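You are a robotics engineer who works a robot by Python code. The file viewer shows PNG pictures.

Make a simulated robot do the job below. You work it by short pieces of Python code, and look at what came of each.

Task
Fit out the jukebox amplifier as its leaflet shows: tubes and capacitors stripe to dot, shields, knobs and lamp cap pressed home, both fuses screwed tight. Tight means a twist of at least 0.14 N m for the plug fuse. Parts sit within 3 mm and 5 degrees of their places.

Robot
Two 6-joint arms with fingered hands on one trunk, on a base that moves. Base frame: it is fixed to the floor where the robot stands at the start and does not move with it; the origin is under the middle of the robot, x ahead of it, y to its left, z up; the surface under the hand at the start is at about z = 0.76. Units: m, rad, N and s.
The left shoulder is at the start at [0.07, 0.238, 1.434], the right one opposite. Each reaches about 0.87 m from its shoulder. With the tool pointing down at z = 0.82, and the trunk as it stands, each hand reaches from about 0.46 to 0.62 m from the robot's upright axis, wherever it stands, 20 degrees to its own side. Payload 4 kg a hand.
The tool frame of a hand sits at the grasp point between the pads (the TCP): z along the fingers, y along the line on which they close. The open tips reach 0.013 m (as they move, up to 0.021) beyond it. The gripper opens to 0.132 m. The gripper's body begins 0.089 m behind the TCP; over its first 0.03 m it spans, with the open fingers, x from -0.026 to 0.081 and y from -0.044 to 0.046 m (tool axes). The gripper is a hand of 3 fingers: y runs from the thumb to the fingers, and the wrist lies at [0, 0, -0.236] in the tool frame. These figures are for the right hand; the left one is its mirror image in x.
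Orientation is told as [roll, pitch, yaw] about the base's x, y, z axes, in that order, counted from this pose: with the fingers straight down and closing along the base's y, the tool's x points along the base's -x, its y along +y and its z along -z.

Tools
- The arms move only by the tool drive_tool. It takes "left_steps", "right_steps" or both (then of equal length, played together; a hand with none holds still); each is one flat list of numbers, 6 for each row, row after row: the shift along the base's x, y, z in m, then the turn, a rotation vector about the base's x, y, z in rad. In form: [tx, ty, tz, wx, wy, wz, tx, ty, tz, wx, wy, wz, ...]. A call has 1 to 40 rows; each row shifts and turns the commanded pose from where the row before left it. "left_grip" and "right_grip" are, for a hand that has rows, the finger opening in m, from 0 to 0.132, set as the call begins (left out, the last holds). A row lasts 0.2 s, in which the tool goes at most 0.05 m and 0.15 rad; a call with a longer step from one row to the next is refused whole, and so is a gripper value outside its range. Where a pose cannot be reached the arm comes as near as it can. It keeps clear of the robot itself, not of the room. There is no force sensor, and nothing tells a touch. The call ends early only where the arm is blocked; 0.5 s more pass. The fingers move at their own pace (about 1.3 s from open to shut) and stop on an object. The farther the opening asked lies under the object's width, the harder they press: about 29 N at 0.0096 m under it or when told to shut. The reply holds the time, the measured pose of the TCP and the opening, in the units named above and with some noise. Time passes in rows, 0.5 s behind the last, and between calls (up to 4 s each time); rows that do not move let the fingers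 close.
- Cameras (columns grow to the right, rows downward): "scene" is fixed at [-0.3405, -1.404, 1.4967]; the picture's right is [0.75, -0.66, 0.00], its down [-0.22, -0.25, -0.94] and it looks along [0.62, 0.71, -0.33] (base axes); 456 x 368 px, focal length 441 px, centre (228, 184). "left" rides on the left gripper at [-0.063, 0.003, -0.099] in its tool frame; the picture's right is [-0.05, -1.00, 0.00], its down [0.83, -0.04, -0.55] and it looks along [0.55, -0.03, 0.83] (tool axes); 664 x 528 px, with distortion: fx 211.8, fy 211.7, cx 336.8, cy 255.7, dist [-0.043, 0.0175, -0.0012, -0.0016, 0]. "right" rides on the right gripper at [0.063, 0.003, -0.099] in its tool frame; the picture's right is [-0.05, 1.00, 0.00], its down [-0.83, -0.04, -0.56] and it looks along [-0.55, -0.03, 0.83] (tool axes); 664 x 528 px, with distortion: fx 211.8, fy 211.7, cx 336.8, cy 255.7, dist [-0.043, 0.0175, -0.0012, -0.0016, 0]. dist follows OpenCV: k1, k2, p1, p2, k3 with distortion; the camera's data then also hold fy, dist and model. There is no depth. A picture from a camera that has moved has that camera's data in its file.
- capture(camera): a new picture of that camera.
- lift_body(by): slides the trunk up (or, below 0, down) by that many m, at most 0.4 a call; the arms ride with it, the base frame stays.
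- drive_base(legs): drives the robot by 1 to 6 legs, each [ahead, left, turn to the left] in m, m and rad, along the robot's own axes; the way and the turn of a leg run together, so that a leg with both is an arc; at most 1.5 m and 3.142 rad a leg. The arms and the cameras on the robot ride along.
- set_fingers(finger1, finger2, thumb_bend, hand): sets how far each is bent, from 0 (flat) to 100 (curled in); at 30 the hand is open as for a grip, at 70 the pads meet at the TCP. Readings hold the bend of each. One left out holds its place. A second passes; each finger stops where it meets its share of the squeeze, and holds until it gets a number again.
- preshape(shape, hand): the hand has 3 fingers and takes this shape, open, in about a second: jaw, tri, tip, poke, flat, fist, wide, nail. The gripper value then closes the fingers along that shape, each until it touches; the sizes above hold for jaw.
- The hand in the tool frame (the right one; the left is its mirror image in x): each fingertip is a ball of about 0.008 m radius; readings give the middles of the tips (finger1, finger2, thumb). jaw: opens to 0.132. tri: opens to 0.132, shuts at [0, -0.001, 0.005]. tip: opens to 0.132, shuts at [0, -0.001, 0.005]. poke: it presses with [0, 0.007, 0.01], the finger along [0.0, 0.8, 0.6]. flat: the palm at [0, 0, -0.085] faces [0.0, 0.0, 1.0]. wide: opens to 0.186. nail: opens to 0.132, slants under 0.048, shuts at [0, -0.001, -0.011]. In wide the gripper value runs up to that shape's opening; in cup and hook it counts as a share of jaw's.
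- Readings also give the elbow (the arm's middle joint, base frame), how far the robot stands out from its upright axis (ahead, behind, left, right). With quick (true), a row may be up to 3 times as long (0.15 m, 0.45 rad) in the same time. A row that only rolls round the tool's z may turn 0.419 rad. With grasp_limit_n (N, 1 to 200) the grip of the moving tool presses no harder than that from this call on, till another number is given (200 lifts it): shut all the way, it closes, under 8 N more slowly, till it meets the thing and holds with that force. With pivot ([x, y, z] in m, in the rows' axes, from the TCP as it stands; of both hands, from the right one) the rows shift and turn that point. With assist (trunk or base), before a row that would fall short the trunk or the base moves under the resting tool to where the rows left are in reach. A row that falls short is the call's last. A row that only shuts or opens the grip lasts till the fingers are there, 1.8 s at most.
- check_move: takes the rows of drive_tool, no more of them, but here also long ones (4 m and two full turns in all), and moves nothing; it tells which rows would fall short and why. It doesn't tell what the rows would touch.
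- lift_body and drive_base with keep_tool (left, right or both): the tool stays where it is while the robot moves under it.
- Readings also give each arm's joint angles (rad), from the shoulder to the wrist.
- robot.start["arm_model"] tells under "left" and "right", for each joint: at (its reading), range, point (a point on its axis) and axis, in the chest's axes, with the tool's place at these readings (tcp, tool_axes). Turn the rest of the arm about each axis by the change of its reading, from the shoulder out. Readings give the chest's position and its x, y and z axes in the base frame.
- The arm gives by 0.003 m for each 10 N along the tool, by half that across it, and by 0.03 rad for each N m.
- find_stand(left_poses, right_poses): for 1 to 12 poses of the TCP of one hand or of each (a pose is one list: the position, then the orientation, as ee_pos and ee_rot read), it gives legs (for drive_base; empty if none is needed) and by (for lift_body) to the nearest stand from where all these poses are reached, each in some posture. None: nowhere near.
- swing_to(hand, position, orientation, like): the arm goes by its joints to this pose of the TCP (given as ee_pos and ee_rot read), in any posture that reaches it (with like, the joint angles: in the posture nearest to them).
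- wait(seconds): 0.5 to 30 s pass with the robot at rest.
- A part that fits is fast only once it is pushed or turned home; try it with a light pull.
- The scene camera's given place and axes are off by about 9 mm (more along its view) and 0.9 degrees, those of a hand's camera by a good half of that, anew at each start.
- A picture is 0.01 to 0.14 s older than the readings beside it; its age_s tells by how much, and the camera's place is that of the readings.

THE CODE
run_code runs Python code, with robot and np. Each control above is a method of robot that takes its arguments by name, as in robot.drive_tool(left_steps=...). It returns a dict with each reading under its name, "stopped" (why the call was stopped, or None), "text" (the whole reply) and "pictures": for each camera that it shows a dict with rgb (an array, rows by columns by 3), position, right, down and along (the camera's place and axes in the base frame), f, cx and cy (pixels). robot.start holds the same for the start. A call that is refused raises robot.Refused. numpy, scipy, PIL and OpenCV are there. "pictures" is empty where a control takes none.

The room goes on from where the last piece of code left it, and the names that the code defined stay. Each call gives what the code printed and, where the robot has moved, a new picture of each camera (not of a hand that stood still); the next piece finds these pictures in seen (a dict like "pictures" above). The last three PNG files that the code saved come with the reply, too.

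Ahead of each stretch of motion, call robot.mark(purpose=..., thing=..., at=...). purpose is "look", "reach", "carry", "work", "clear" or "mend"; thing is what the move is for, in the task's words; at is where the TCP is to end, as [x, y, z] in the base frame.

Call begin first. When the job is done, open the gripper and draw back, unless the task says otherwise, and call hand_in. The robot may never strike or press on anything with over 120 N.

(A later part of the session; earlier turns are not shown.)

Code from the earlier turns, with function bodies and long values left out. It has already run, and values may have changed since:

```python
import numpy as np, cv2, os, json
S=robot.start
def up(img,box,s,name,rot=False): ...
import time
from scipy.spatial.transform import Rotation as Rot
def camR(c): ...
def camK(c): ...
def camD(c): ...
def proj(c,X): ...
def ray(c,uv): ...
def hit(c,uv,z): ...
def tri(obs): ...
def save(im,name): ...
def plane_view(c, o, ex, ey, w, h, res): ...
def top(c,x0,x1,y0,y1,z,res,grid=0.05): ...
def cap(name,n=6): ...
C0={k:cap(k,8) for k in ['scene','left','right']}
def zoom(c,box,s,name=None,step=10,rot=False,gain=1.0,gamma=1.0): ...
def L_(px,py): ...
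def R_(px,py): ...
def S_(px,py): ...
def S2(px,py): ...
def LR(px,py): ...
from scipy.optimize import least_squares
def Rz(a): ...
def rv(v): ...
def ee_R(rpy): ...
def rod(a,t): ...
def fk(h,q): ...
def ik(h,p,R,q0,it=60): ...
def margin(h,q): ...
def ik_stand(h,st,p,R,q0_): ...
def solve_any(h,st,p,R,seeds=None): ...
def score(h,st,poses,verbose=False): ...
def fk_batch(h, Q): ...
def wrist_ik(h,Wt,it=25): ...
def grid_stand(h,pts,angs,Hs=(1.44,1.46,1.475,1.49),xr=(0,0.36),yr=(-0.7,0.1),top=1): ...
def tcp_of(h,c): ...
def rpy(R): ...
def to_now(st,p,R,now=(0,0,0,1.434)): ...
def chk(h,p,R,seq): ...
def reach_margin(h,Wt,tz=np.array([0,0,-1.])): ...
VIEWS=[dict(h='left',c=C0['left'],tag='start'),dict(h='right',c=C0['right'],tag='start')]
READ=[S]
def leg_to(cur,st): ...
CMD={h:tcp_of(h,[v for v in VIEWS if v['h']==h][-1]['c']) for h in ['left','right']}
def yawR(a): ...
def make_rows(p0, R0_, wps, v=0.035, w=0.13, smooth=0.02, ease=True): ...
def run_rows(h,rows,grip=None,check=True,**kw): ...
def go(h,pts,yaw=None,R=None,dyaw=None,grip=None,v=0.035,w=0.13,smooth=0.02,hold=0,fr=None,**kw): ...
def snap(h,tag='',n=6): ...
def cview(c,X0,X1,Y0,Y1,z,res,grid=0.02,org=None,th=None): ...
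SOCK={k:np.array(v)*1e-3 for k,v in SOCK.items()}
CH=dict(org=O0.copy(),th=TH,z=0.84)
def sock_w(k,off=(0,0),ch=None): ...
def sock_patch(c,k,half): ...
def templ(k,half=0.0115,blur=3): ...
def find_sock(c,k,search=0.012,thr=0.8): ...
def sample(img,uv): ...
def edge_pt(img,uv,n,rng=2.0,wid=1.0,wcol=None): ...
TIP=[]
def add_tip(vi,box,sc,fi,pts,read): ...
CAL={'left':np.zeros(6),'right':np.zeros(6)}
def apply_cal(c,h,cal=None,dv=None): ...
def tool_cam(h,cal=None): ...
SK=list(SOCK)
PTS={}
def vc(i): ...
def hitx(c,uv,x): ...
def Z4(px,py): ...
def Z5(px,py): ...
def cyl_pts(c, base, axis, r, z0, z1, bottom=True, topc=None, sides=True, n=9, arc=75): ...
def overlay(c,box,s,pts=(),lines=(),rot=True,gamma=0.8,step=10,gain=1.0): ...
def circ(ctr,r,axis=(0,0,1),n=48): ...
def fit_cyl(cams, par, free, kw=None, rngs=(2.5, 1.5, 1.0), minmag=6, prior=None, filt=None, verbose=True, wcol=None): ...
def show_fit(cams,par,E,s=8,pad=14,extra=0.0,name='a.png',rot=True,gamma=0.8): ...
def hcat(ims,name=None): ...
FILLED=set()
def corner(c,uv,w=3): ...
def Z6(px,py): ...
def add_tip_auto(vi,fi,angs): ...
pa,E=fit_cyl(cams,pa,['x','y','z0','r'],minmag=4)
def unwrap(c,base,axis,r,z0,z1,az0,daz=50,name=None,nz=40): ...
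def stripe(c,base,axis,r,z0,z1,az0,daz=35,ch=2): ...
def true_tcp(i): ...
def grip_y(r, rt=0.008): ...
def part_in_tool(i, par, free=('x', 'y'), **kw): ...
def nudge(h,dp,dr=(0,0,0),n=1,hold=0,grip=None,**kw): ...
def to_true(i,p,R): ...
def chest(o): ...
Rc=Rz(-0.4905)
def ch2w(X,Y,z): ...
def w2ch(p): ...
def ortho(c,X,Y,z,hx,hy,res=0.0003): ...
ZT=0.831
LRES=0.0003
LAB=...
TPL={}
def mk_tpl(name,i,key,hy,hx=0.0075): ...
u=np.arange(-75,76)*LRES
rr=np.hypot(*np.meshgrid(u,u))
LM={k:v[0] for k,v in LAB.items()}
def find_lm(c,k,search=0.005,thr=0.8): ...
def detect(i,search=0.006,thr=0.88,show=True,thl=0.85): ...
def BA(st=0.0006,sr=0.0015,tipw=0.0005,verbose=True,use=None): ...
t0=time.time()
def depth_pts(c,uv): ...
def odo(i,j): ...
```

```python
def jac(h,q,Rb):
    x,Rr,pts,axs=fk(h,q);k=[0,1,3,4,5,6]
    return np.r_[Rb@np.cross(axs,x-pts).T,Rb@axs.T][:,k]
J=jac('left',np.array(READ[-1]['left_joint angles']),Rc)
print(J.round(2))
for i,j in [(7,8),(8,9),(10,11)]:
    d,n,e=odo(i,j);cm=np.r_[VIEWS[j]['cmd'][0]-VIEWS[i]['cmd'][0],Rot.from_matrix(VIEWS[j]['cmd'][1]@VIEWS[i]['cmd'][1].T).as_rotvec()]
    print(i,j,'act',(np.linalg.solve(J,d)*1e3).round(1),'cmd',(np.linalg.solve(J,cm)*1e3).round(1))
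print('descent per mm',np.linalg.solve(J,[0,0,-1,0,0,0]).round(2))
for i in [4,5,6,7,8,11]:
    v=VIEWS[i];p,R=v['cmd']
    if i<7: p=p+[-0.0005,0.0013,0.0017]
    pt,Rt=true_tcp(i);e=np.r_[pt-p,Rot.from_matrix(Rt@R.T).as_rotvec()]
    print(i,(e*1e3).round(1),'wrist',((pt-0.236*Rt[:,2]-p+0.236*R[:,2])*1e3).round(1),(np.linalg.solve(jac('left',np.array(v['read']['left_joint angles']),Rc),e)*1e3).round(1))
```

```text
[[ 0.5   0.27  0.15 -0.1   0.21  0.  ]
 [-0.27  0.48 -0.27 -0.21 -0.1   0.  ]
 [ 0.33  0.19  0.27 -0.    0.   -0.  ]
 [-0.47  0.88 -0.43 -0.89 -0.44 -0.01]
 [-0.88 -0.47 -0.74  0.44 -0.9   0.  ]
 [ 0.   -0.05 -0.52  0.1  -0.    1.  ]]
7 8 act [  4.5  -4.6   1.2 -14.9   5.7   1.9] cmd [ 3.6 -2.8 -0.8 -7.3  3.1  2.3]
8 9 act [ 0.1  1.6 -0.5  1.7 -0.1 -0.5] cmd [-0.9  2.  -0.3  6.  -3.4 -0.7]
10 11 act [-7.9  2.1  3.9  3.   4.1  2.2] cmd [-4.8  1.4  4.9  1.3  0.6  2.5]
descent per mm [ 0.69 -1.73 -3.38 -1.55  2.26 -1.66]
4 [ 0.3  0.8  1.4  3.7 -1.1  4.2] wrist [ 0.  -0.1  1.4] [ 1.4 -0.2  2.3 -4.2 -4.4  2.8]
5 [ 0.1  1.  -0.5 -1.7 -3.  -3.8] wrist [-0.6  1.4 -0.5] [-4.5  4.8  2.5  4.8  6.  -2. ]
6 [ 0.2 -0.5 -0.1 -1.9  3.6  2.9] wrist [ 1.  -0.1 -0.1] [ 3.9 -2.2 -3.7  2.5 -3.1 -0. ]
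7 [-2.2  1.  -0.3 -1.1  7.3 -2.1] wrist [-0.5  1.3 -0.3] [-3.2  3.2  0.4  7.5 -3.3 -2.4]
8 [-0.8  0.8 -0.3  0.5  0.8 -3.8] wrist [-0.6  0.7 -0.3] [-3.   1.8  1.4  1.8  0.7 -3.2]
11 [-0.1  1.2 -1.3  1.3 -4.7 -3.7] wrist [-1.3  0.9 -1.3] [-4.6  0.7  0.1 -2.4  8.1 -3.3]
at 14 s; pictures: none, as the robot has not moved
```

```python
for r_ in READ[-5:]:
    print(r_['clock'],[k for k in r_ if k not in S],r_['stopped']); print(r_['text'][:200].replace('\n',' | '),'...',r_['text'][-200:].replace('\n',' | '))
print(READ[-3]['text'])
```

```text
10.9 ["left joints allow a turn about the tool's z of"] None
clock: 10.9 | left_ee_pos: [0.6069, 0.2019, 0.8624] | left_ee_rot: [0.005, -0.006, 2.617] | left_gripper_width: 0.0504 | left_shape: jaw | left_bend: [55.0, 55.0, 54.0] | left_fingertips: [[-0.0116, 0.0334, 0.004 ...  heading: [0.055, 0.012, -0.493] | stands out: [0.544, 0.25, 0.5, 0.444] | chest position: [0.0578, 0.0082, 1.4336] | chest axes: [[0.882, -0.4712, -0.0022], [0.4712, 0.882, -0.0002], [0.002, -0.0008, 1.0]]
11.6 ["left joints allow a turn about the tool's z of"] None
clock: 11.6 | left_ee_pos: [0.6117, 0.2007, 0.8621] | left_ee_rot: [-0.003, 0.007, 2.615] | left_gripper_width: 0.0504 | left_shape: jaw | left_bend: [55.0, 55.0, 54.0] | left_fingertips: [[-0.0116, 0.0334, 0.004 ... ding: [0.055, 0.012, -0.493] | stands out: [0.544, 0.25, 0.501, 0.444] | chest position: [0.0577, 0.0082, 1.4336] | chest axes: [[0.8821, -0.4711, -0.0021], [0.4711, 0.8821, -0.0002], [0.002, -0.0008, 1.0]]
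12.0 ["left joints allow a turn about the tool's z of"] None
clock: 12.0 | left_ee_pos: [0.6117, 0.2008, 0.8621] | left_ee_rot: [-0.003, 0.007, 2.615] | left_gripper_width: 0.0504 | left_shape: jaw | left_bend: [55.0, 55.0, 54.0] | left_fingertips: [[-0.0116, 0.0334, 0.004 ... ding: [0.055, 0.012, -0.493] | stands out: [0.544, 0.25, 0.501, 0.444] | chest position: [0.0577, 0.0083, 1.4336] | chest axes: [[0.8821, -0.4711, -0.0021], [0.4711, 0.8821, -0.0002], [0.002, -0.0008, 1.0]]
13.0 [] None
clock: 13.0 | left_ee_pos: [0.6118, 0.2009, 0.8622] | left_ee_rot: [-0.003, 0.007, 2.615] | left_gripper_width: 0.0504 | left_shape: jaw | left_bend: [55.0, 55.0, 54.0] | left_fingertips: [[-0.0116, 0.0334, 0.004 ... ing: [0.055, 0.012, -0.493] | stands out: [0.544, 0.25, 0.501, 0.444] | chest position: [0.0576, 0.0083, 1.4336] | chest axes: [[0.8821, -0.4711, -0.0021], [0.4711, 0.8821, -0.0002], [0.0019, -0.0008, 1.0]]
13.7 ["left joints allow a turn about the tool's z of"] None
clock: 13.7 | left_ee_pos: [0.6094, 0.2005, 0.8622] | left_ee_rot: [-0.003, 0.007, 2.615] | left_gripper_width: 0.0504 | left_shape: jaw | left_bend: [55.0, 55.0, 54.0] | left_fingertips: [[-0.0116, 0.0334, 0.004 ... ding: [0.055, 0.012, -0.493] | stands out: [0.544, 0.25, 0.501, 0.444] | chest position: [0.0575, 0.0084, 1.4336] | chest axes: [[0.8821, -0.4711, -0.002], [0.4711, 0.8821, -0.0002], [0.0019, -0.0007, 1.0]]
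clock: 12.0
left_ee_pos: [0.6117, 0.2008, 0.8621]
left_ee_rot: [-0.003, 0.007, 2.615]
left_gripper_width: 0.0504
left_shape: jaw
left_bend: [55.0, 55.0, 54.0]
left_fingertips: [[-0.0116, 0.0334, 0.0047], [0.0125, 0.0332, 0.0053], [-0.0004, -0.0342, 0.0044]]
left_joint angles: [-0.047, 0.541, 0.0, 1.506, 0.539, -1.461, -1.637]
left_elbow: [0.3221, 0.3229, 1.1585]
right_ee_pos: [0.334, -0.5447, 1.0031]
right_ee_rot: [0.002, 0.001, -0.491]
right_gripper_width: 0.132
right_shape: jaw
right_bend: [30.0, 30.0, 30.0]
right_fingertips: [[0.0113, 0.074, 0.0054], [-0.0119, 0.0742, 0.005], [-0.0001, -0.0753, 0.0041]]
right_joint angles: [0.339, 0.354, 0.0, 1.576, 0.354, -1.913, -1.569]
right_elbow: [0.0656, -0.3921, 1.1605]
left joints allow a turn about the tool's z of: [1.222, -4.538]
trunk travel left (down, up): [-0.88, 0.06]
robot x, y, heading: [0.055, 0.012, -0.493]
stands out: [0.544, 0.25, 0.501, 0.444]
chest position: [0.0577, 0.0083, 1.4336]
chest axes: [[0.8821, -0.4711, -0.0021], [0.4711, 0.8821, -0.0002], [0.002, -0.0008, 1.0]]
at 14 s; pictures: none, as the robot has not moved
```

```python
o=nudge('left',[0,0,0],grip=0.0,grasp_limit_n=18)
c=snap('left','grip rect_a');print(o['left_fingertips'],o['left_bend'],o['left_ee_pos'],o['left_ee_rot'])
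detect(-1)
pp,E,t=part_in_tool(-1,pa,minmag=4);print(pp,(t*1e3).round(1))
hcat([zoom(VIEWS[i]['c'],(270,170,390,300),5.5,None,rot=True,gamma=0.8) for i in (-2,-1)],'a.png');
```

```text
t=15.8 stopped=None w=0.0274 cmd [0.6091 0.1997 0.8634] [-5.0000e-04  1.3000e-03  2.6215e+00]
   view 12 cam-cmd mm [ 0.5  0.5 -1.5] mrad [ 1.6 -4.6 -3.7] | read-cmd mm [ 0.1  0.9 -1.6]
[[-0.0124, 0.0201, 0.0045], [0.0128, 0.0216, 0.0042], [0.0001, -0.0229, 0.0039]] [63.0, 62.0, 61.0] [0.6092, 0.2006, 0.8618] [-0.003, 0.007, 2.615]
-1 left R2 0.95; O2 0.98; O3 0.98; lR2 0.91; lO2 0.92; lO3 0.88; lU1 0.98; U1 0.90
{'x': np.float64(0.6095157854707255), 'y': np.float64(0.19952868866835616), 'z0': np.float64(0.7799686296473176), 'h': 0.024, 'r': np.float64(0.016421805306149583)} [-0.1  0.9 81.9]
at 16 s; pictures: scene, left, a.png
```

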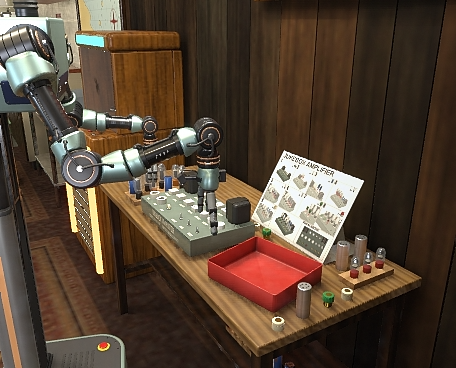

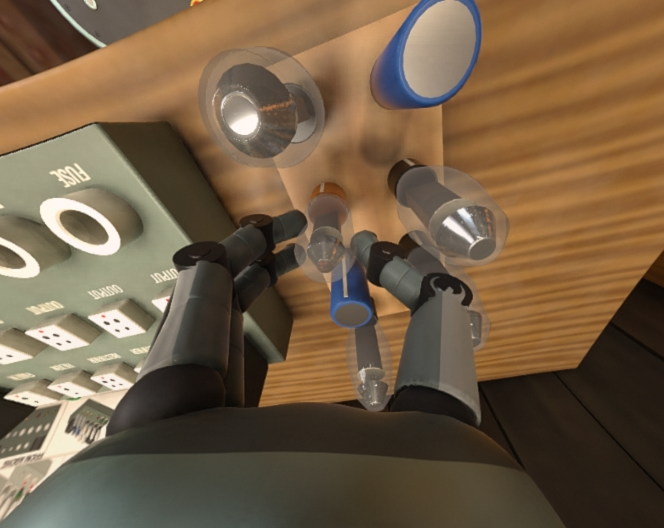

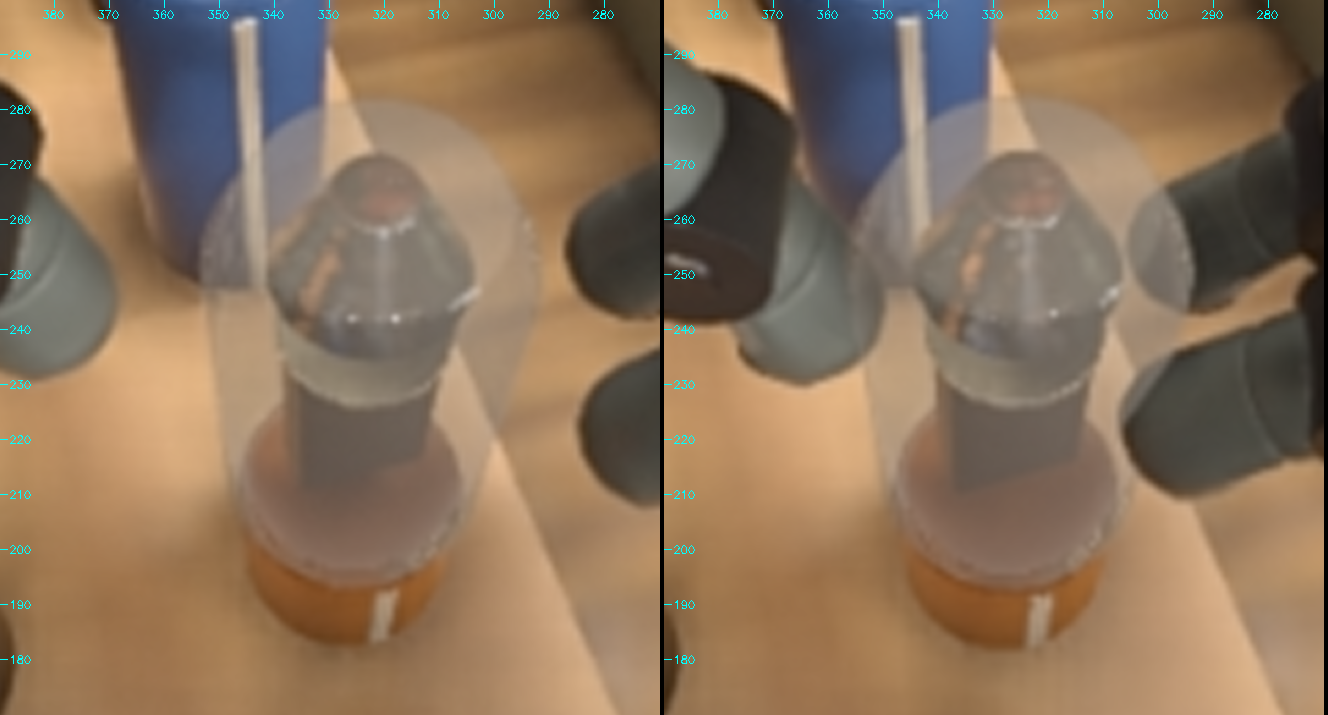

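```python
GRIPV=len(VIEWS)-1
p0=CMD['left'][0];tgt=sock_w('R2')
robot.mark(purpose='carry',thing='rectifier tube',at=[float(tgt[0]),float(tgt[1]),0.929])
rows1=np.array([[0,0,0.008,0,0,0],[0,0,0.014,0,0,0]])
p1=p0+[0,0,0.022]
hv=np.array([tgt[0],tgt[1],0.968])
wp=[p1+[0,0,0.085],ch2w(-0.015,0.22,0.985),ch2w(-0.005,0.10,0.985),ch2w(0.065,0.025,0.985),hv]
rows2=make_rows(p1,None,[(p,np.zeros(3)) for p in wp],v=0.04,smooth=0.025)
print(len(rows2))
o=run_rows('left',np.r_[rows1,rows2])
c=snap('left','hover R2');print(o['left_fingertips'],o['left_bend'],o['left_ee_pos'],o['left_ee_rot'])
detect(-1)
hcat([zoom(VIEWS[i]['c'],(270,150,390,300),5.5,None,rot=True,gamma=0.8) for i in (-2,-1)],'a.png');
zoom(cap('scene',12),(170,130,260,230),10,'b.png');
```

```text
13
t=19.8 stopped=None w=0.0271 cmd [ 0.6722 -0.1303  0.968 ] [-5.0000e-04  1.3000e-03  2.6215e+00]
   view 13 cam-cmd mm [-0.2  1.7  0.1] mrad [-0.2  2.9 -3.8] | read-cmd mm [-0.5  1.4 -0.7]
[[-0.0124, 0.0201, 0.0045], [0.0128, 0.0216, 0.0042], [0.0001, -0.0229, 0.0039]] [63.0, 62.0, 61.0] [0.6717, -0.1289, 0.9673] [0.002, -0.003, 2.618]
-1 left R1 0.99; F1 0.94; O2 0.98; O3 0.99; O4 0.98; P1 0.95; P2 0.94; P3 0.92; lR1 0.97; lR2 0.97; lF1 0.98; lF2 0.94; lO3 0.94; lO4 0.90; lP1 0.96; lP2 0.96; lP3 0.96
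at 20 s; pictures: scene, left, a.png, b.png
```

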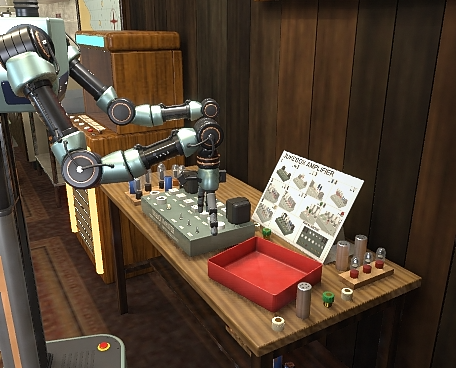

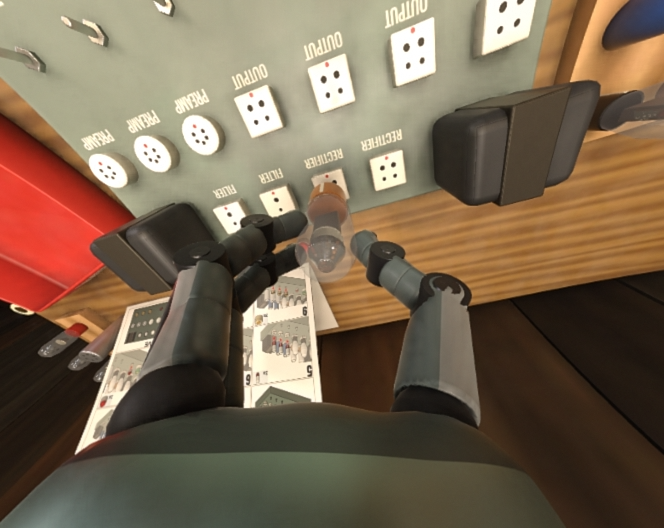

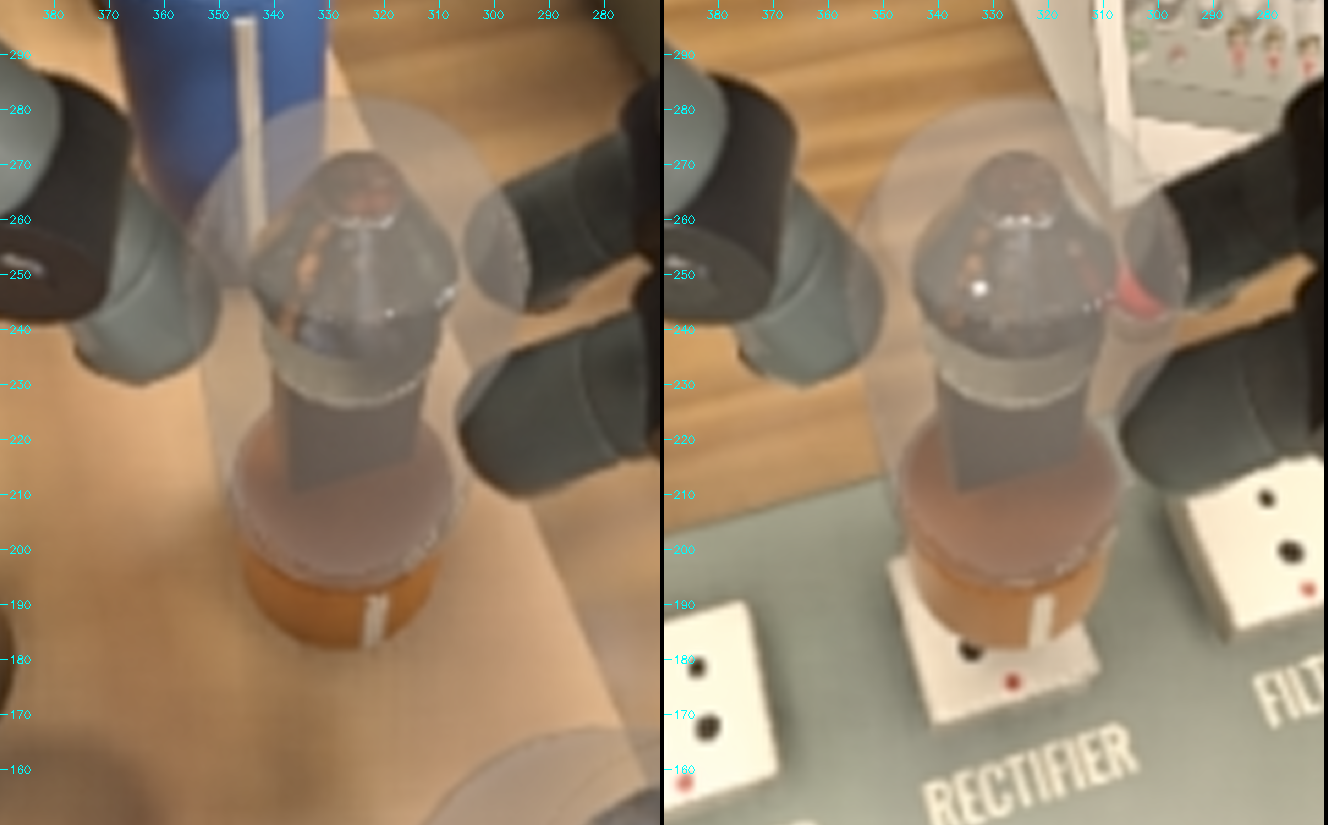

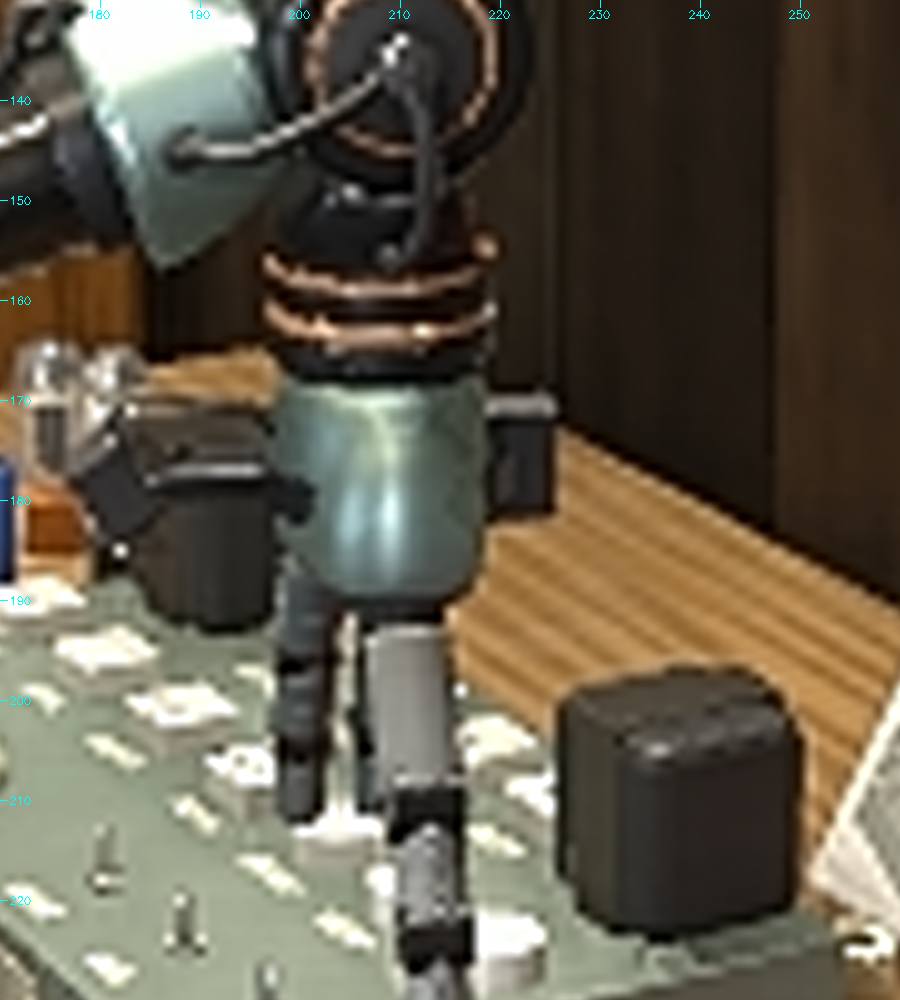

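```python
def localize(i,redetect=True,show=True):
    v=VIEWS[i]
    for it in range(2 if redetect else 1):
        if redetect: detect(i,show=False)
        ks=list(v.get('obs',{}));kp=list(v.get('pts',{}))
        if len(ks)+len(kp)==0: print('   no landmarks');return
        W=np.array([sock_w(k) for k in ks]+[PTS[k] for k in kp]);uv=np.array([v['obs'][k] for k in ks]+[v['pts'][k] for k in kp])
        sg=np.array([0.12]*len(ks)+[0.6 if k[0]=='U' else 0.2 for k in kp])[:,None]
        o=least_squares(lambda d:np.r_[((proj(apply_cal(v['c'],v['h'],None,d),W)-uv)/sg).ravel(),d/np.r_[[0.0007]*3,[0.0015]*3]],v.get('dv',np.zeros(6)),loss='soft_l1',x_scale=0.001)
        v['dv']=o.x
    e=proj(vc(i),W)-uv
    if show: print('   loc n=%d rms %.2f dv %s'%(len(W),np.sqrt((e**2).mean()),(o.x*1e3).round(1)))
for i in (7,8,11,12): VIEWS[i]['pts'].pop('U1',None)
BA(verbose=False)
c0,c2,c4,c5,c6=[vc(i) for i in (0,2,4,5,6)]
pa,E=fit_cyl([c0,c4,c5,c6,vc(7),vc(8)],pa,['x','y','z0','r'],minmag=4)
pg,Rg=true_tcp(12);print('grip tcp',pg, 'in-hand depth',pg[2]-pa['z0'])
HOLD=dict(h='left',L=pg[2]-pa['z0'],r=pa['r'],hb=0.021,axis=Rg.T@[0,0,1.],xy=np.zeros(2),az=170.0)
def held(i,show=None,free=('x','y'),kw=None,**k2):
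    # base of the held part in view i (world), from the in-hand depth
    p,R=true_tcp(i);c=vc(i);b=p+R@np.r_[HOLD['xy'],HOLD['L']];a=R@HOLD['axis'];a=a/a[2]
    par=dict(x=b[0],y=b[1],z0=b[2],h=HOLD['hb'],r=HOLD['r'],tx=a[0],ty=a[1])
    pp,E=fit_cyl([c],par,list(free),kw=kw,verbose=False,minmag=3,**k2)
    b=np.array([pp['x'],pp['y'],pp['z0']]);t=R.T@(b-p)
    if show: show_fit([c],pp,E,extra=HOLD.get('extra',0.02),name=show,s=9,pad=25)
    return b,np.array([pp['tx'],pp['ty'],1]),t,pp
for i in (12,13):
    b,a,t,pp=held(i,'a.png');print(i,b.round(4),a.round(4),(t*1e3).round(2),stripe(vc(i),b,a,pp['r']+0.0003,0.003,0.017,170))
HOLD['xy']=t[:2]
print('offset to socket',((b-sock_w('R2'))*1e3).round(2),180+np.degrees(CH['th']))
```

```text
calL [  6.2   3.3 -10.1  -1.6   5.   -6.2] sd [0.2 0.3 0.6 0.8 0.9 1. ]
calR [-2.3 -0.3  0.1 -7.8  5.4 -9.5] sd [0.4 0.4 0.6 2.1 1.5 1.4]
th -9.93 z 0.8471 0.8311 rt 0.0081 tip rms [np.float64(0.51), np.float64(0.3)]
{'R1': (81.6, 77.3), 'R2': (81.5, 14.2), 'F1': (81.4, -47.9), 'F2': (81.5, -108.1), 'O1': (-3.5, 182.6), 'O2': (-3.6, 112.5), 'O3': (-3.6, 42.3), 'O4': (-3.6, -27.8), 'P1': (-3.5, -91.0), 'P2': (-3.5, -148.1), 'P3': (-3.6, -205.2)}
x=0.6096(0.1) y=0.1991(0.1) z0=0.7807(0.3) r=0.0167(0.1) n [31, 37, 37, 37, 28, 29] mad 0.17
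grip tcp [0.60907643 0.20092854 0.86172403] in-hand depth 0.08103525740304152
12 [0.6092 0.2002 0.7807] [0. 0. 1.] [ 0.09  0.95 81.03] (169.41543772131294, 43.589046478271484)
13 [ 0.6712 -0.1311  0.8871] [0.0078 0.002  1.    ] [ 0.23  1.62 81.04] (168.41870779606313, 51.62788391113281)
offset to socket [-1.51 -1.07 40.03] 170.07252338757536
at 20 s; pictures: a.png
```

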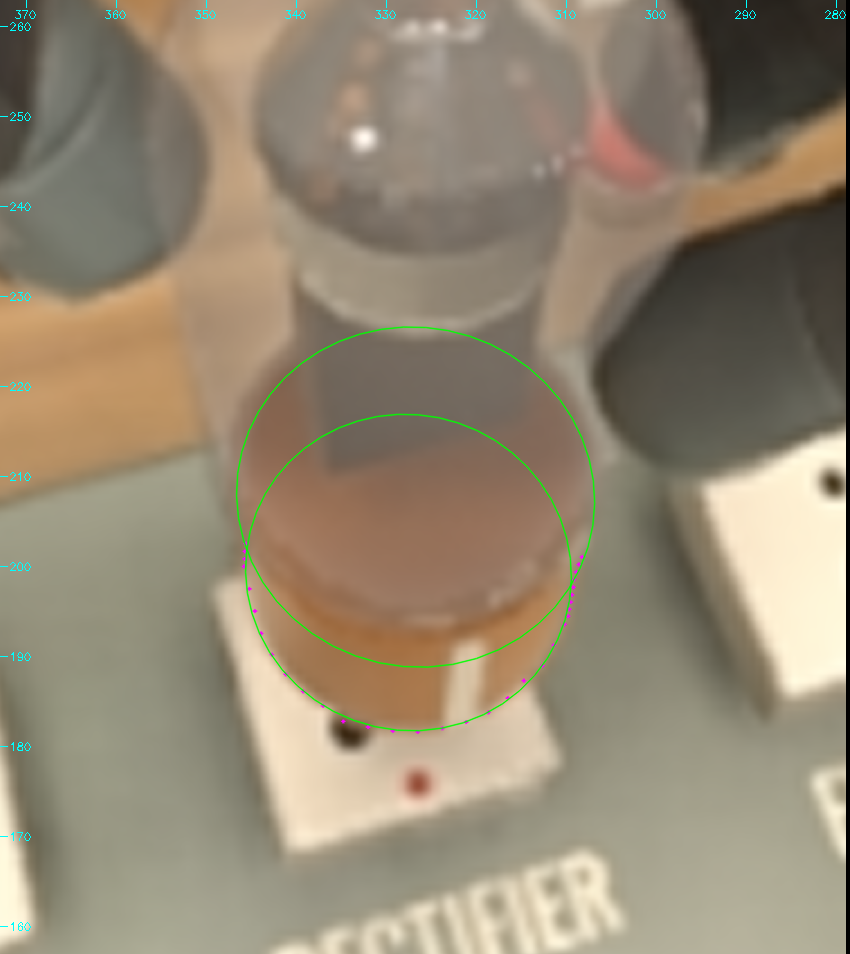

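```python
def track(i,j,box,search=8):
    x0,y0,x1,y1=box;g=lambda k:np.log(VIEWS[k]['c']['rgb'].astype(np.float32)+20)
    s=6;A=cv2.resize(g(i)[y0:y1,x0:x1],None,fx=s,fy=s,interpolation=cv2.INTER_CUBIC);B=cv2.resize(g(j)[y0-search:y1+search,x0-search:x1+search],None,fx=s,fy=s,interpolation=cv2.INTER_CUBIC)
    hp=lambda a:a-cv2.GaussianBlur(a,(0,0),2.5*s)
    m=cv2.matchTemplate(hp(B),hp(A)[12:-12,12:-12],cv2.TM_CCOEFF_NORMED);iy,ix=np.unravel_index(m.argmax(),m.shape)
    return np.round([(ix-12)/s-search,(iy-12)/s-search,m.max()],2)
print(track(12,13,(312,184,342,222)),track(12,13,(308,222,342,276)))
b,a,t,pp=held(12);HOLD['xy']=t[:2]
def base_now(i):
    p,R=true_tcp(i);return p+R@np.r_[HOLD['xy'],HOLD['L']],R@HOLD['axis']
def pin_off(i,S_,pin=0.012):
    b,a=base_now(i);e=b-a*pin-S_;print('   base over socket %.1f mm, pins off %s mm, tilt %s mrad'%((b[2]-S_[2])*1e3,(e[:2]*1e3).round(2),(a[:2]*1e3).round(1)));return e,b
e,b=pin_off(13,sock_w('R2'))
o=nudge('left',[-e[0],-e[1],-0.022],n=2)
c=snap('left','low R2');localize(-1);e,b=pin_off(-1,sock_w('R2'));print(o['left_ee_rot'])
print(track(12,-1,(312,184,342,222)),track(12,-1,(308,222,342,276)))
held(-1,'a.png');
```

```text
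[-0.33  0.17  0.84] [0.5  0.   0.61]
   base over socket 40.0 mm, pins off [-1.4  -0.43] mm, tilt [7.8 2. ] mrad
t=20.7 stopped=None w=0.0271 cmd [ 0.6736 -0.1299  0.946 ] [-5.0000e-04  1.3000e-03  2.6215e+00]
   view 14 cam-cmd mm [ 1.7  1.  -0.3] mrad [-0.7  1.8 -3.5] | read-cmd mm [0.5 1.9 0.7]
   loc n=17 rms 0.07 dv [-0.7 -0.4  0.5  0.2  1.3  0.9]
   base over socket 18.1 mm, pins off [ 1.26 -0.15] mm, tilt [7.8 2. ] mrad
[0.002, -0.003, 2.618]
[-0.33  0.17  0.87] [ 0.5  -0.17  0.64]
at 21 s; pictures: scene, left, a.png
```

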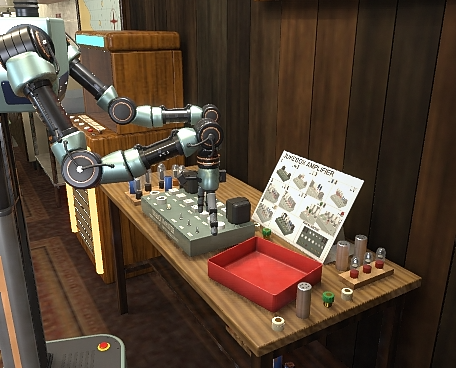

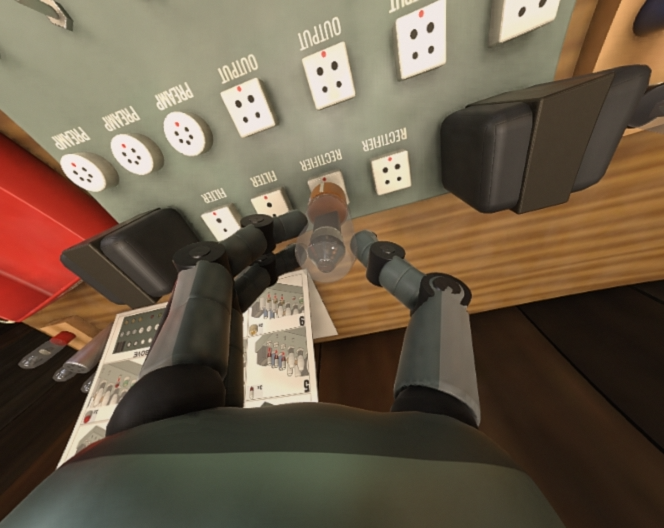

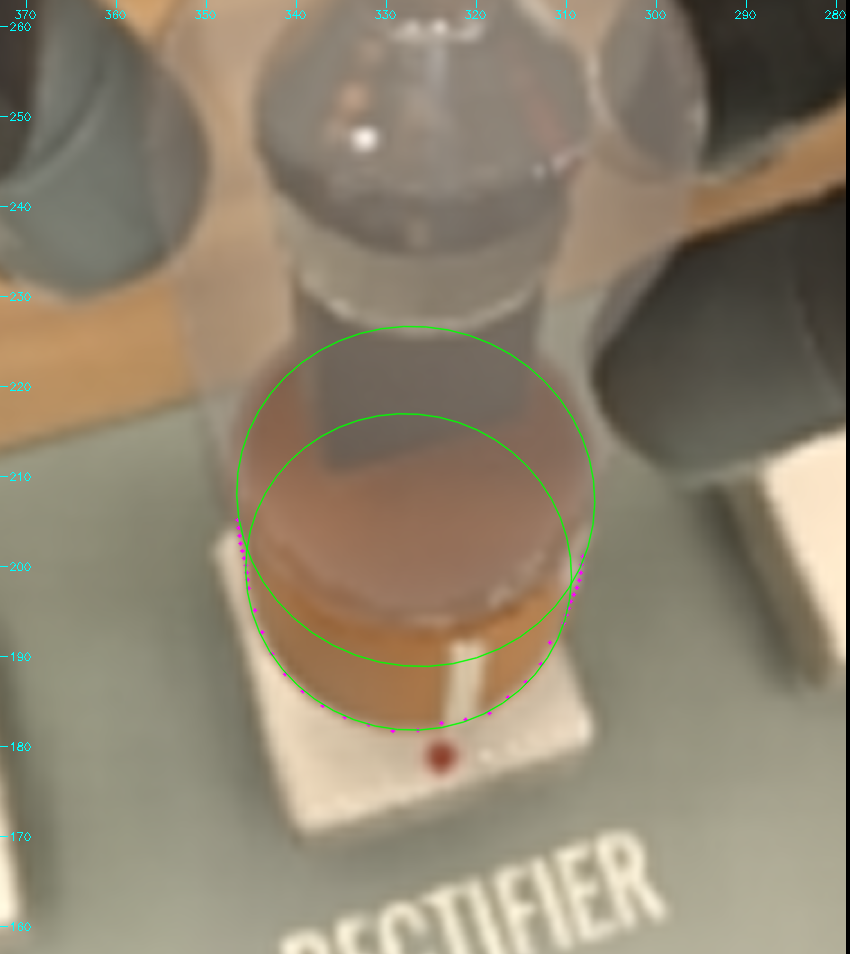

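```python
cr=apply_cal(cap('right',10),'right');u=proj(cr,sock_w('R2')+[0,0,0.02]);print(u)
zoom(cr,(u[0]-60,u[1]-50,min(663,u[0]+60),u[1]+50),8,'a.png',rot=True,gamma=0.8)
zoom(VIEWS[13]['c'],(560,0,664,150),7,'b.png',rot=True,gamma=0.8)
zoom(VIEWS[14]['c'],(20,270,340,450),4,'c.png',rot=True,gamma=1.2);
```

```text
[775.0352915  245.24770802]
at 21 s; pictures: a.png, b.png, c.png
```

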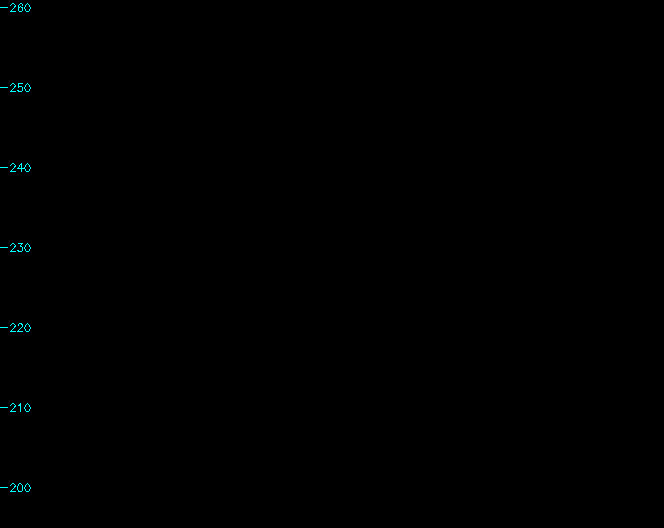

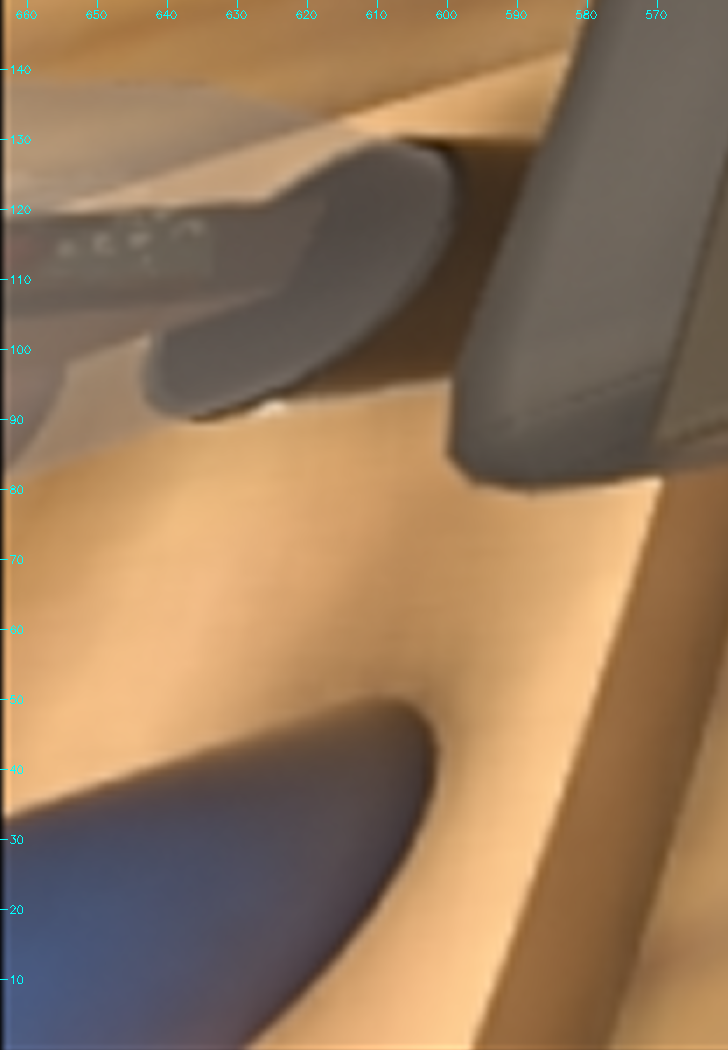

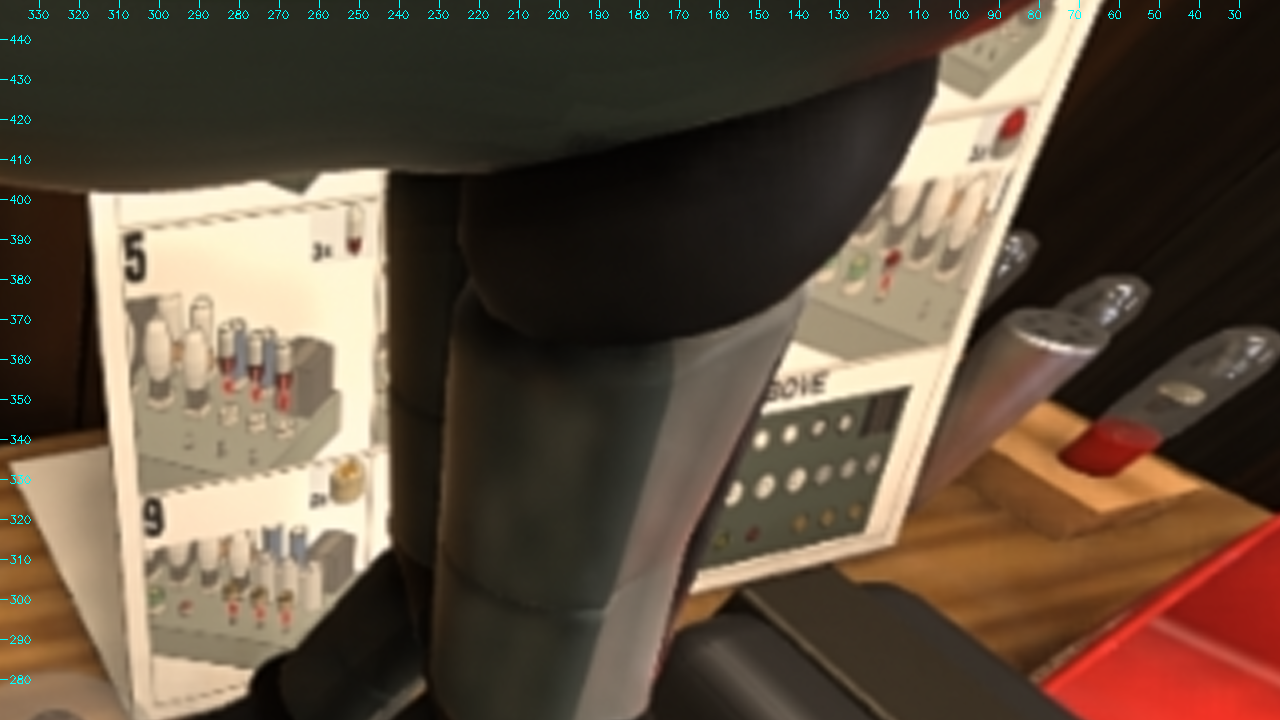

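```python
def step(h,d,S_,tag='',n=1,dr=(0,0,0),pin=0.012,nc=5,**kw):
    i0=max(i for i,v in enumerate(VIEWS) if v['h']==h);p0,R0_=true_tcp(i0)
    o=nudge(h,np.array(d)*1e-3,dr,n=n,**kw)
    c=snap(h,tag,nc);localize(-1);p,R=true_tcp(-1)
    print('   moved',((p-p0)*1e3).round(2),(Rot.from_matrix(R@R0_.T).as_rotvec()*1e3).round(1),'true-cmd',((p-CMD[h][0])*1e3).round(2),(Rot.from_matrix(R@CMD[h][1].T).as_rotvec()*1e3).round(1))
    return pin_off(-1,S_,pin)
e,b=step('left',[-0.7,0.1,-3.5],sock_w('R2'))
print(track(12,-1,(312,184,342,222)),track(12,-1,(308,222,342,276)))
```

```text
t=21.1 stopped=None w=0.0271 cmd [ 0.6729 -0.1298  0.9425] [-5.0000e-04  1.3000e-03  2.6215e+00]
   view 15 cam-cmd mm [0.1 0.3 0.8] mrad [ 0.8  3.  -3.8] | read-cmd mm [1.4 1.2 0.2]
   loc n=17 rms 0.09 dv [ 1.  -1.1 -1.3 -1.4  0.5  1. ]
   moved [-0.6  -1.29 -4.26] [-0.1  0.4 -0.2] true-cmd [ 1.1  -0.75 -0.52] [-0.6  3.4 -2.8]
   base over socket 13.8 mm, pins off [ 0.62 -1.44] mm, tilt [8.2 2.1] mrad
[-0.33  0.17  0.87] [ 0.5  -0.17  0.64]
at 21 s; pictures: scene, left
```

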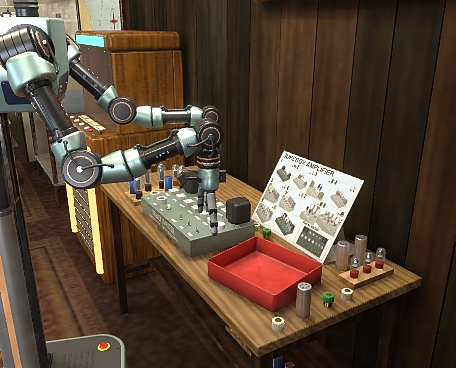

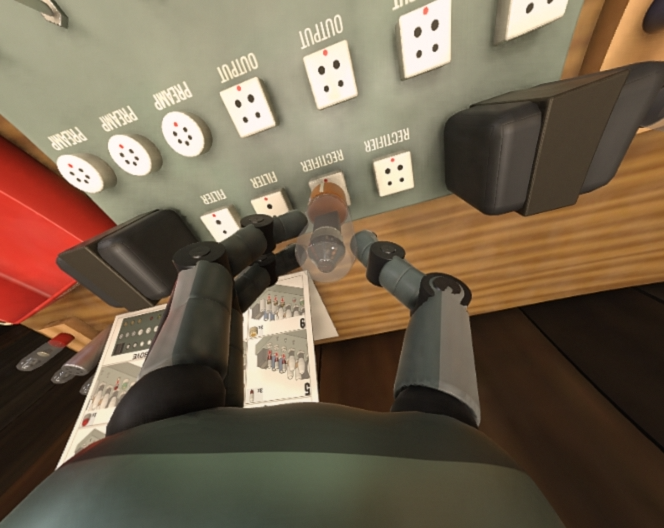

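```python
def qerr(i):
    v=VIEWS[i];p,R=v['cmd'];h=v['h']
    pt,Rt=true_tcp(i);e=np.r_[pt-p,Rot.from_matrix(Rt@R.T).as_rotvec()]
    J=jac(h,np.array(v['read'][h+'_joint angles']),Rc);return np.linalg.solve(J,e),J
np.set_printoptions(suppress=True,linewidth=170)
for i in [7,8,11,12,13,14,15]:
    q,J=qerr(i);v=VIEWS[i];u=VIEWS[i-1]
    d=np.r_[v['cmd'][0]-u['cmd'][0],Rot.from_matrix(v['cmd'][1]@u['cmd'][1].T).as_rotvec()]
    if i==13: d=np.r_[rows2[-1]]
    if i==7: d=np.array([0,0,-0.012,0,0,0])
    print(i,'err',(q*1e3).round(1),'last dq',(np.linalg.solve(J,d)*1e3).round(1),v['read']['left_joint angles'])
print(J.round(2))
```

```text
7 err [-1.9  2.7 -0.6  7.  -3.9 -2.8] last dq [  8.1 -20.6 -40.4 -18.8  27.  -20.1] [-0.052, 0.543, 0.0, 1.51, 0.55, -1.468, -1.637]
8 err [-1.7  1.4  0.2  1.5  0.5 -3.8] last dq [ 3.6 -2.8 -0.9 -7.3  3.1  2.2] [-0.047, 0.541, 0.0, 1.508, 0.539, -1.461, -1.637]
11 err [-3.7  0.6 -0.7 -2.4  8.1 -3.6] last dq [-4.8  1.4  4.9  1.3  0.6  2.5] [-0.056, 0.543, 0.0, 1.511, 0.541, -1.457, -1.635]
12 err [-3.9 -0.1 -1.5 -3.4  8.8 -3.8] last dq [-0.  0. -0.  0. -0. -0.] [-0.056, 0.543, 0.0, 1.511, 0.541, -1.457, -1.635]
13 err [-0.4  1.9  1.5  3.5 -3.4 -3.6] last dq [  52.8    0.6 -123.     5.6   69.7   12.9] [0.665, -0.133, 0.0, 1.007, -0.103, -1.676, -1.532]
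14 err [ 4.8  3.2 -7.   4.9 -0.1 -3.8] last dq [ 10.9   6.8 -87.4   6.3  76.6   4.2] [0.677, -0.126, 0.0, 0.918, -0.094, -1.599, -1.529]
15 err [  9.4   1.6 -17.6   4.4   5.6  -2. ] last dq [-1.8 -0.  -8.1 -0.1  9.8  0.8] [0.681, -0.127, 0.0, 0.901, -0.096, -1.583, -1.525]
[[ 0.43  0.38  0.24 -0.13  0.2   0.  ]
 [-0.23  0.61 -0.11 -0.2  -0.13  0.  ]
 [ 0.54 -0.05  0.32  0.    0.   -0.  ]
 [-0.47  0.68 -0.54 -0.84 -0.54 -0.  ]
 [-0.88 -0.36 -0.84  0.54 -0.84  0.01]
 [ 0.    0.63  0.1  -0.02  0.    1.  ]]
at 21 s; pictures: none, as the robot has not moved
```

```python
e,b=step('left',[-0.1,0.6,-3.0],sock_w('R2'))
print(track(12,-1,(312,184,342,222)),track(12,-1,(308,222,342,276)),READ[-1]['left_ee_pos'])
held(-1,'a.png');
```

```text
t=21.6 stopped=None w=0.0271 cmd [ 0.6728 -0.1292  0.9395] [-0.0005  0.0013  2.6215]
   view 16 cam-cmd mm [ 1.2 -0.5  1.9] mrad [-2.1  1.9 -1.8] | read-cmd mm [ 0.6 -0.3  0.7]
   loc n=16 rms 0.07 dv [-0.5 -0.8 -0.8  0.6  0.4 -1. ]
   moved [-0.49  0.01 -1.37] [-0.9 -1.2  0. ] true-cmd [ 0.71 -1.34  1.1 ] [-1.5  2.3 -2.8]
   base over socket 12.5 mm, pins off [ 0.24 -1.51] mm, tilt [7. 3.] mrad
[-0.33  0.33  0.88] [0.33 0.   0.61] [0.6734, -0.1295, 0.9402]
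at 22 s; pictures: scene, a.png
```

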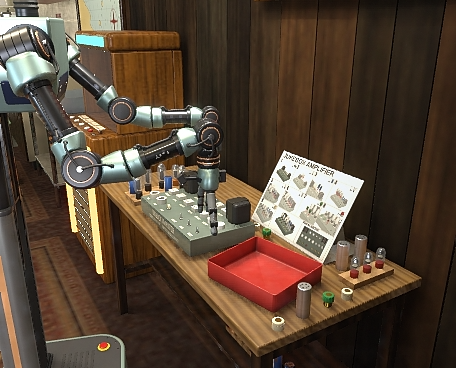

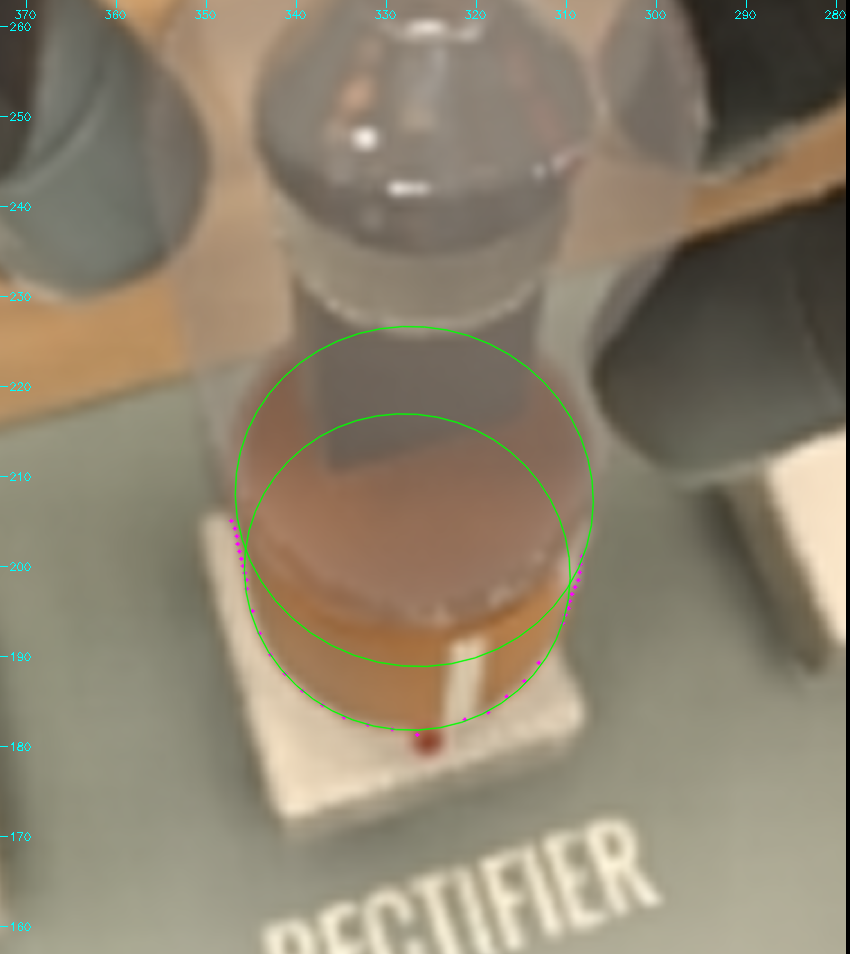

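```python
e,b=step('left',[-0.2,1.0,2.6],sock_w('R2'))
print(track(12,-1,(312,184,342,222)),track(12,-1,(308,222,342,276)),READ[-1]['left_ee_pos'])
```

```text
t=22.4 stopped=None w=0.0265 cmd [ 0.6726 -0.1282  0.9421] [-0.0005  0.0013  2.6215]
   view 17 cam-cmd mm [ 1.1  1.7 -0.3] mrad [-2.1  2.9 -1.8] | read-cmd mm [ 1.4  0.4 -0.4]
   loc n=17 rms 0.08 dv [ 0.2 -2.  -0.4  0.5  0.1 -0.9]
   moved [0.41 2.   0.79] [-0.1  0.7  0.1] true-cmd [ 1.32 -0.34 -0.71] [-1.5  3.  -2.7]
   base over socket 13.3 mm, pins off [0.58 0.48] mm, tilt [7.8 3.1] mrad
[ 0.   -0.17  0.86] [0.   0.   0.64] [0.674, -0.1278, 0.9417]
at 22 s; pictures: scene
```

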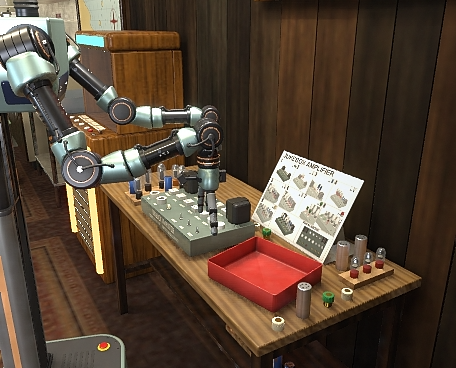

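```python
e,b=step('left',[-0.4,-0.3,-4.0],sock_w('R2'))
print(track(12,-1,(312,184,342,222)),track(12,-1,(308,222,342,276)),READ[-1]['left_ee_pos'])
held(-1,'a.png');
```

```text
t=22.8 stopped=None w=0.0265 cmd [ 0.6722 -0.1285  0.9381] [-0.0005  0.0013  2.6215]
   view 18 cam-cmd mm [ 1.   0.1 -1.3] mrad [-0.4  3.3 -1.9] | read-cmd mm [ 1.6 -0.3 -1. ]
   loc n=16 rms 0.07 dv [-0.1 -1.1  1.1  0.2  0.7 -0.8]
   moved [-0.82 -0.98 -3.48] [ 1.3  1.  -0. ] true-cmd [ 0.9  -1.02 -0.19] [-0.2  4.1 -2.7]
   base over socket 9.8 mm, pins off [-0.33 -0.37] mm, tilt [8.8 1.7] mrad
[0.5  0.67 0.83] [ 0.   -0.33  0.67] [0.6738, -0.1288, 0.9371]
at 23 s; pictures: scene, left, a.png
```

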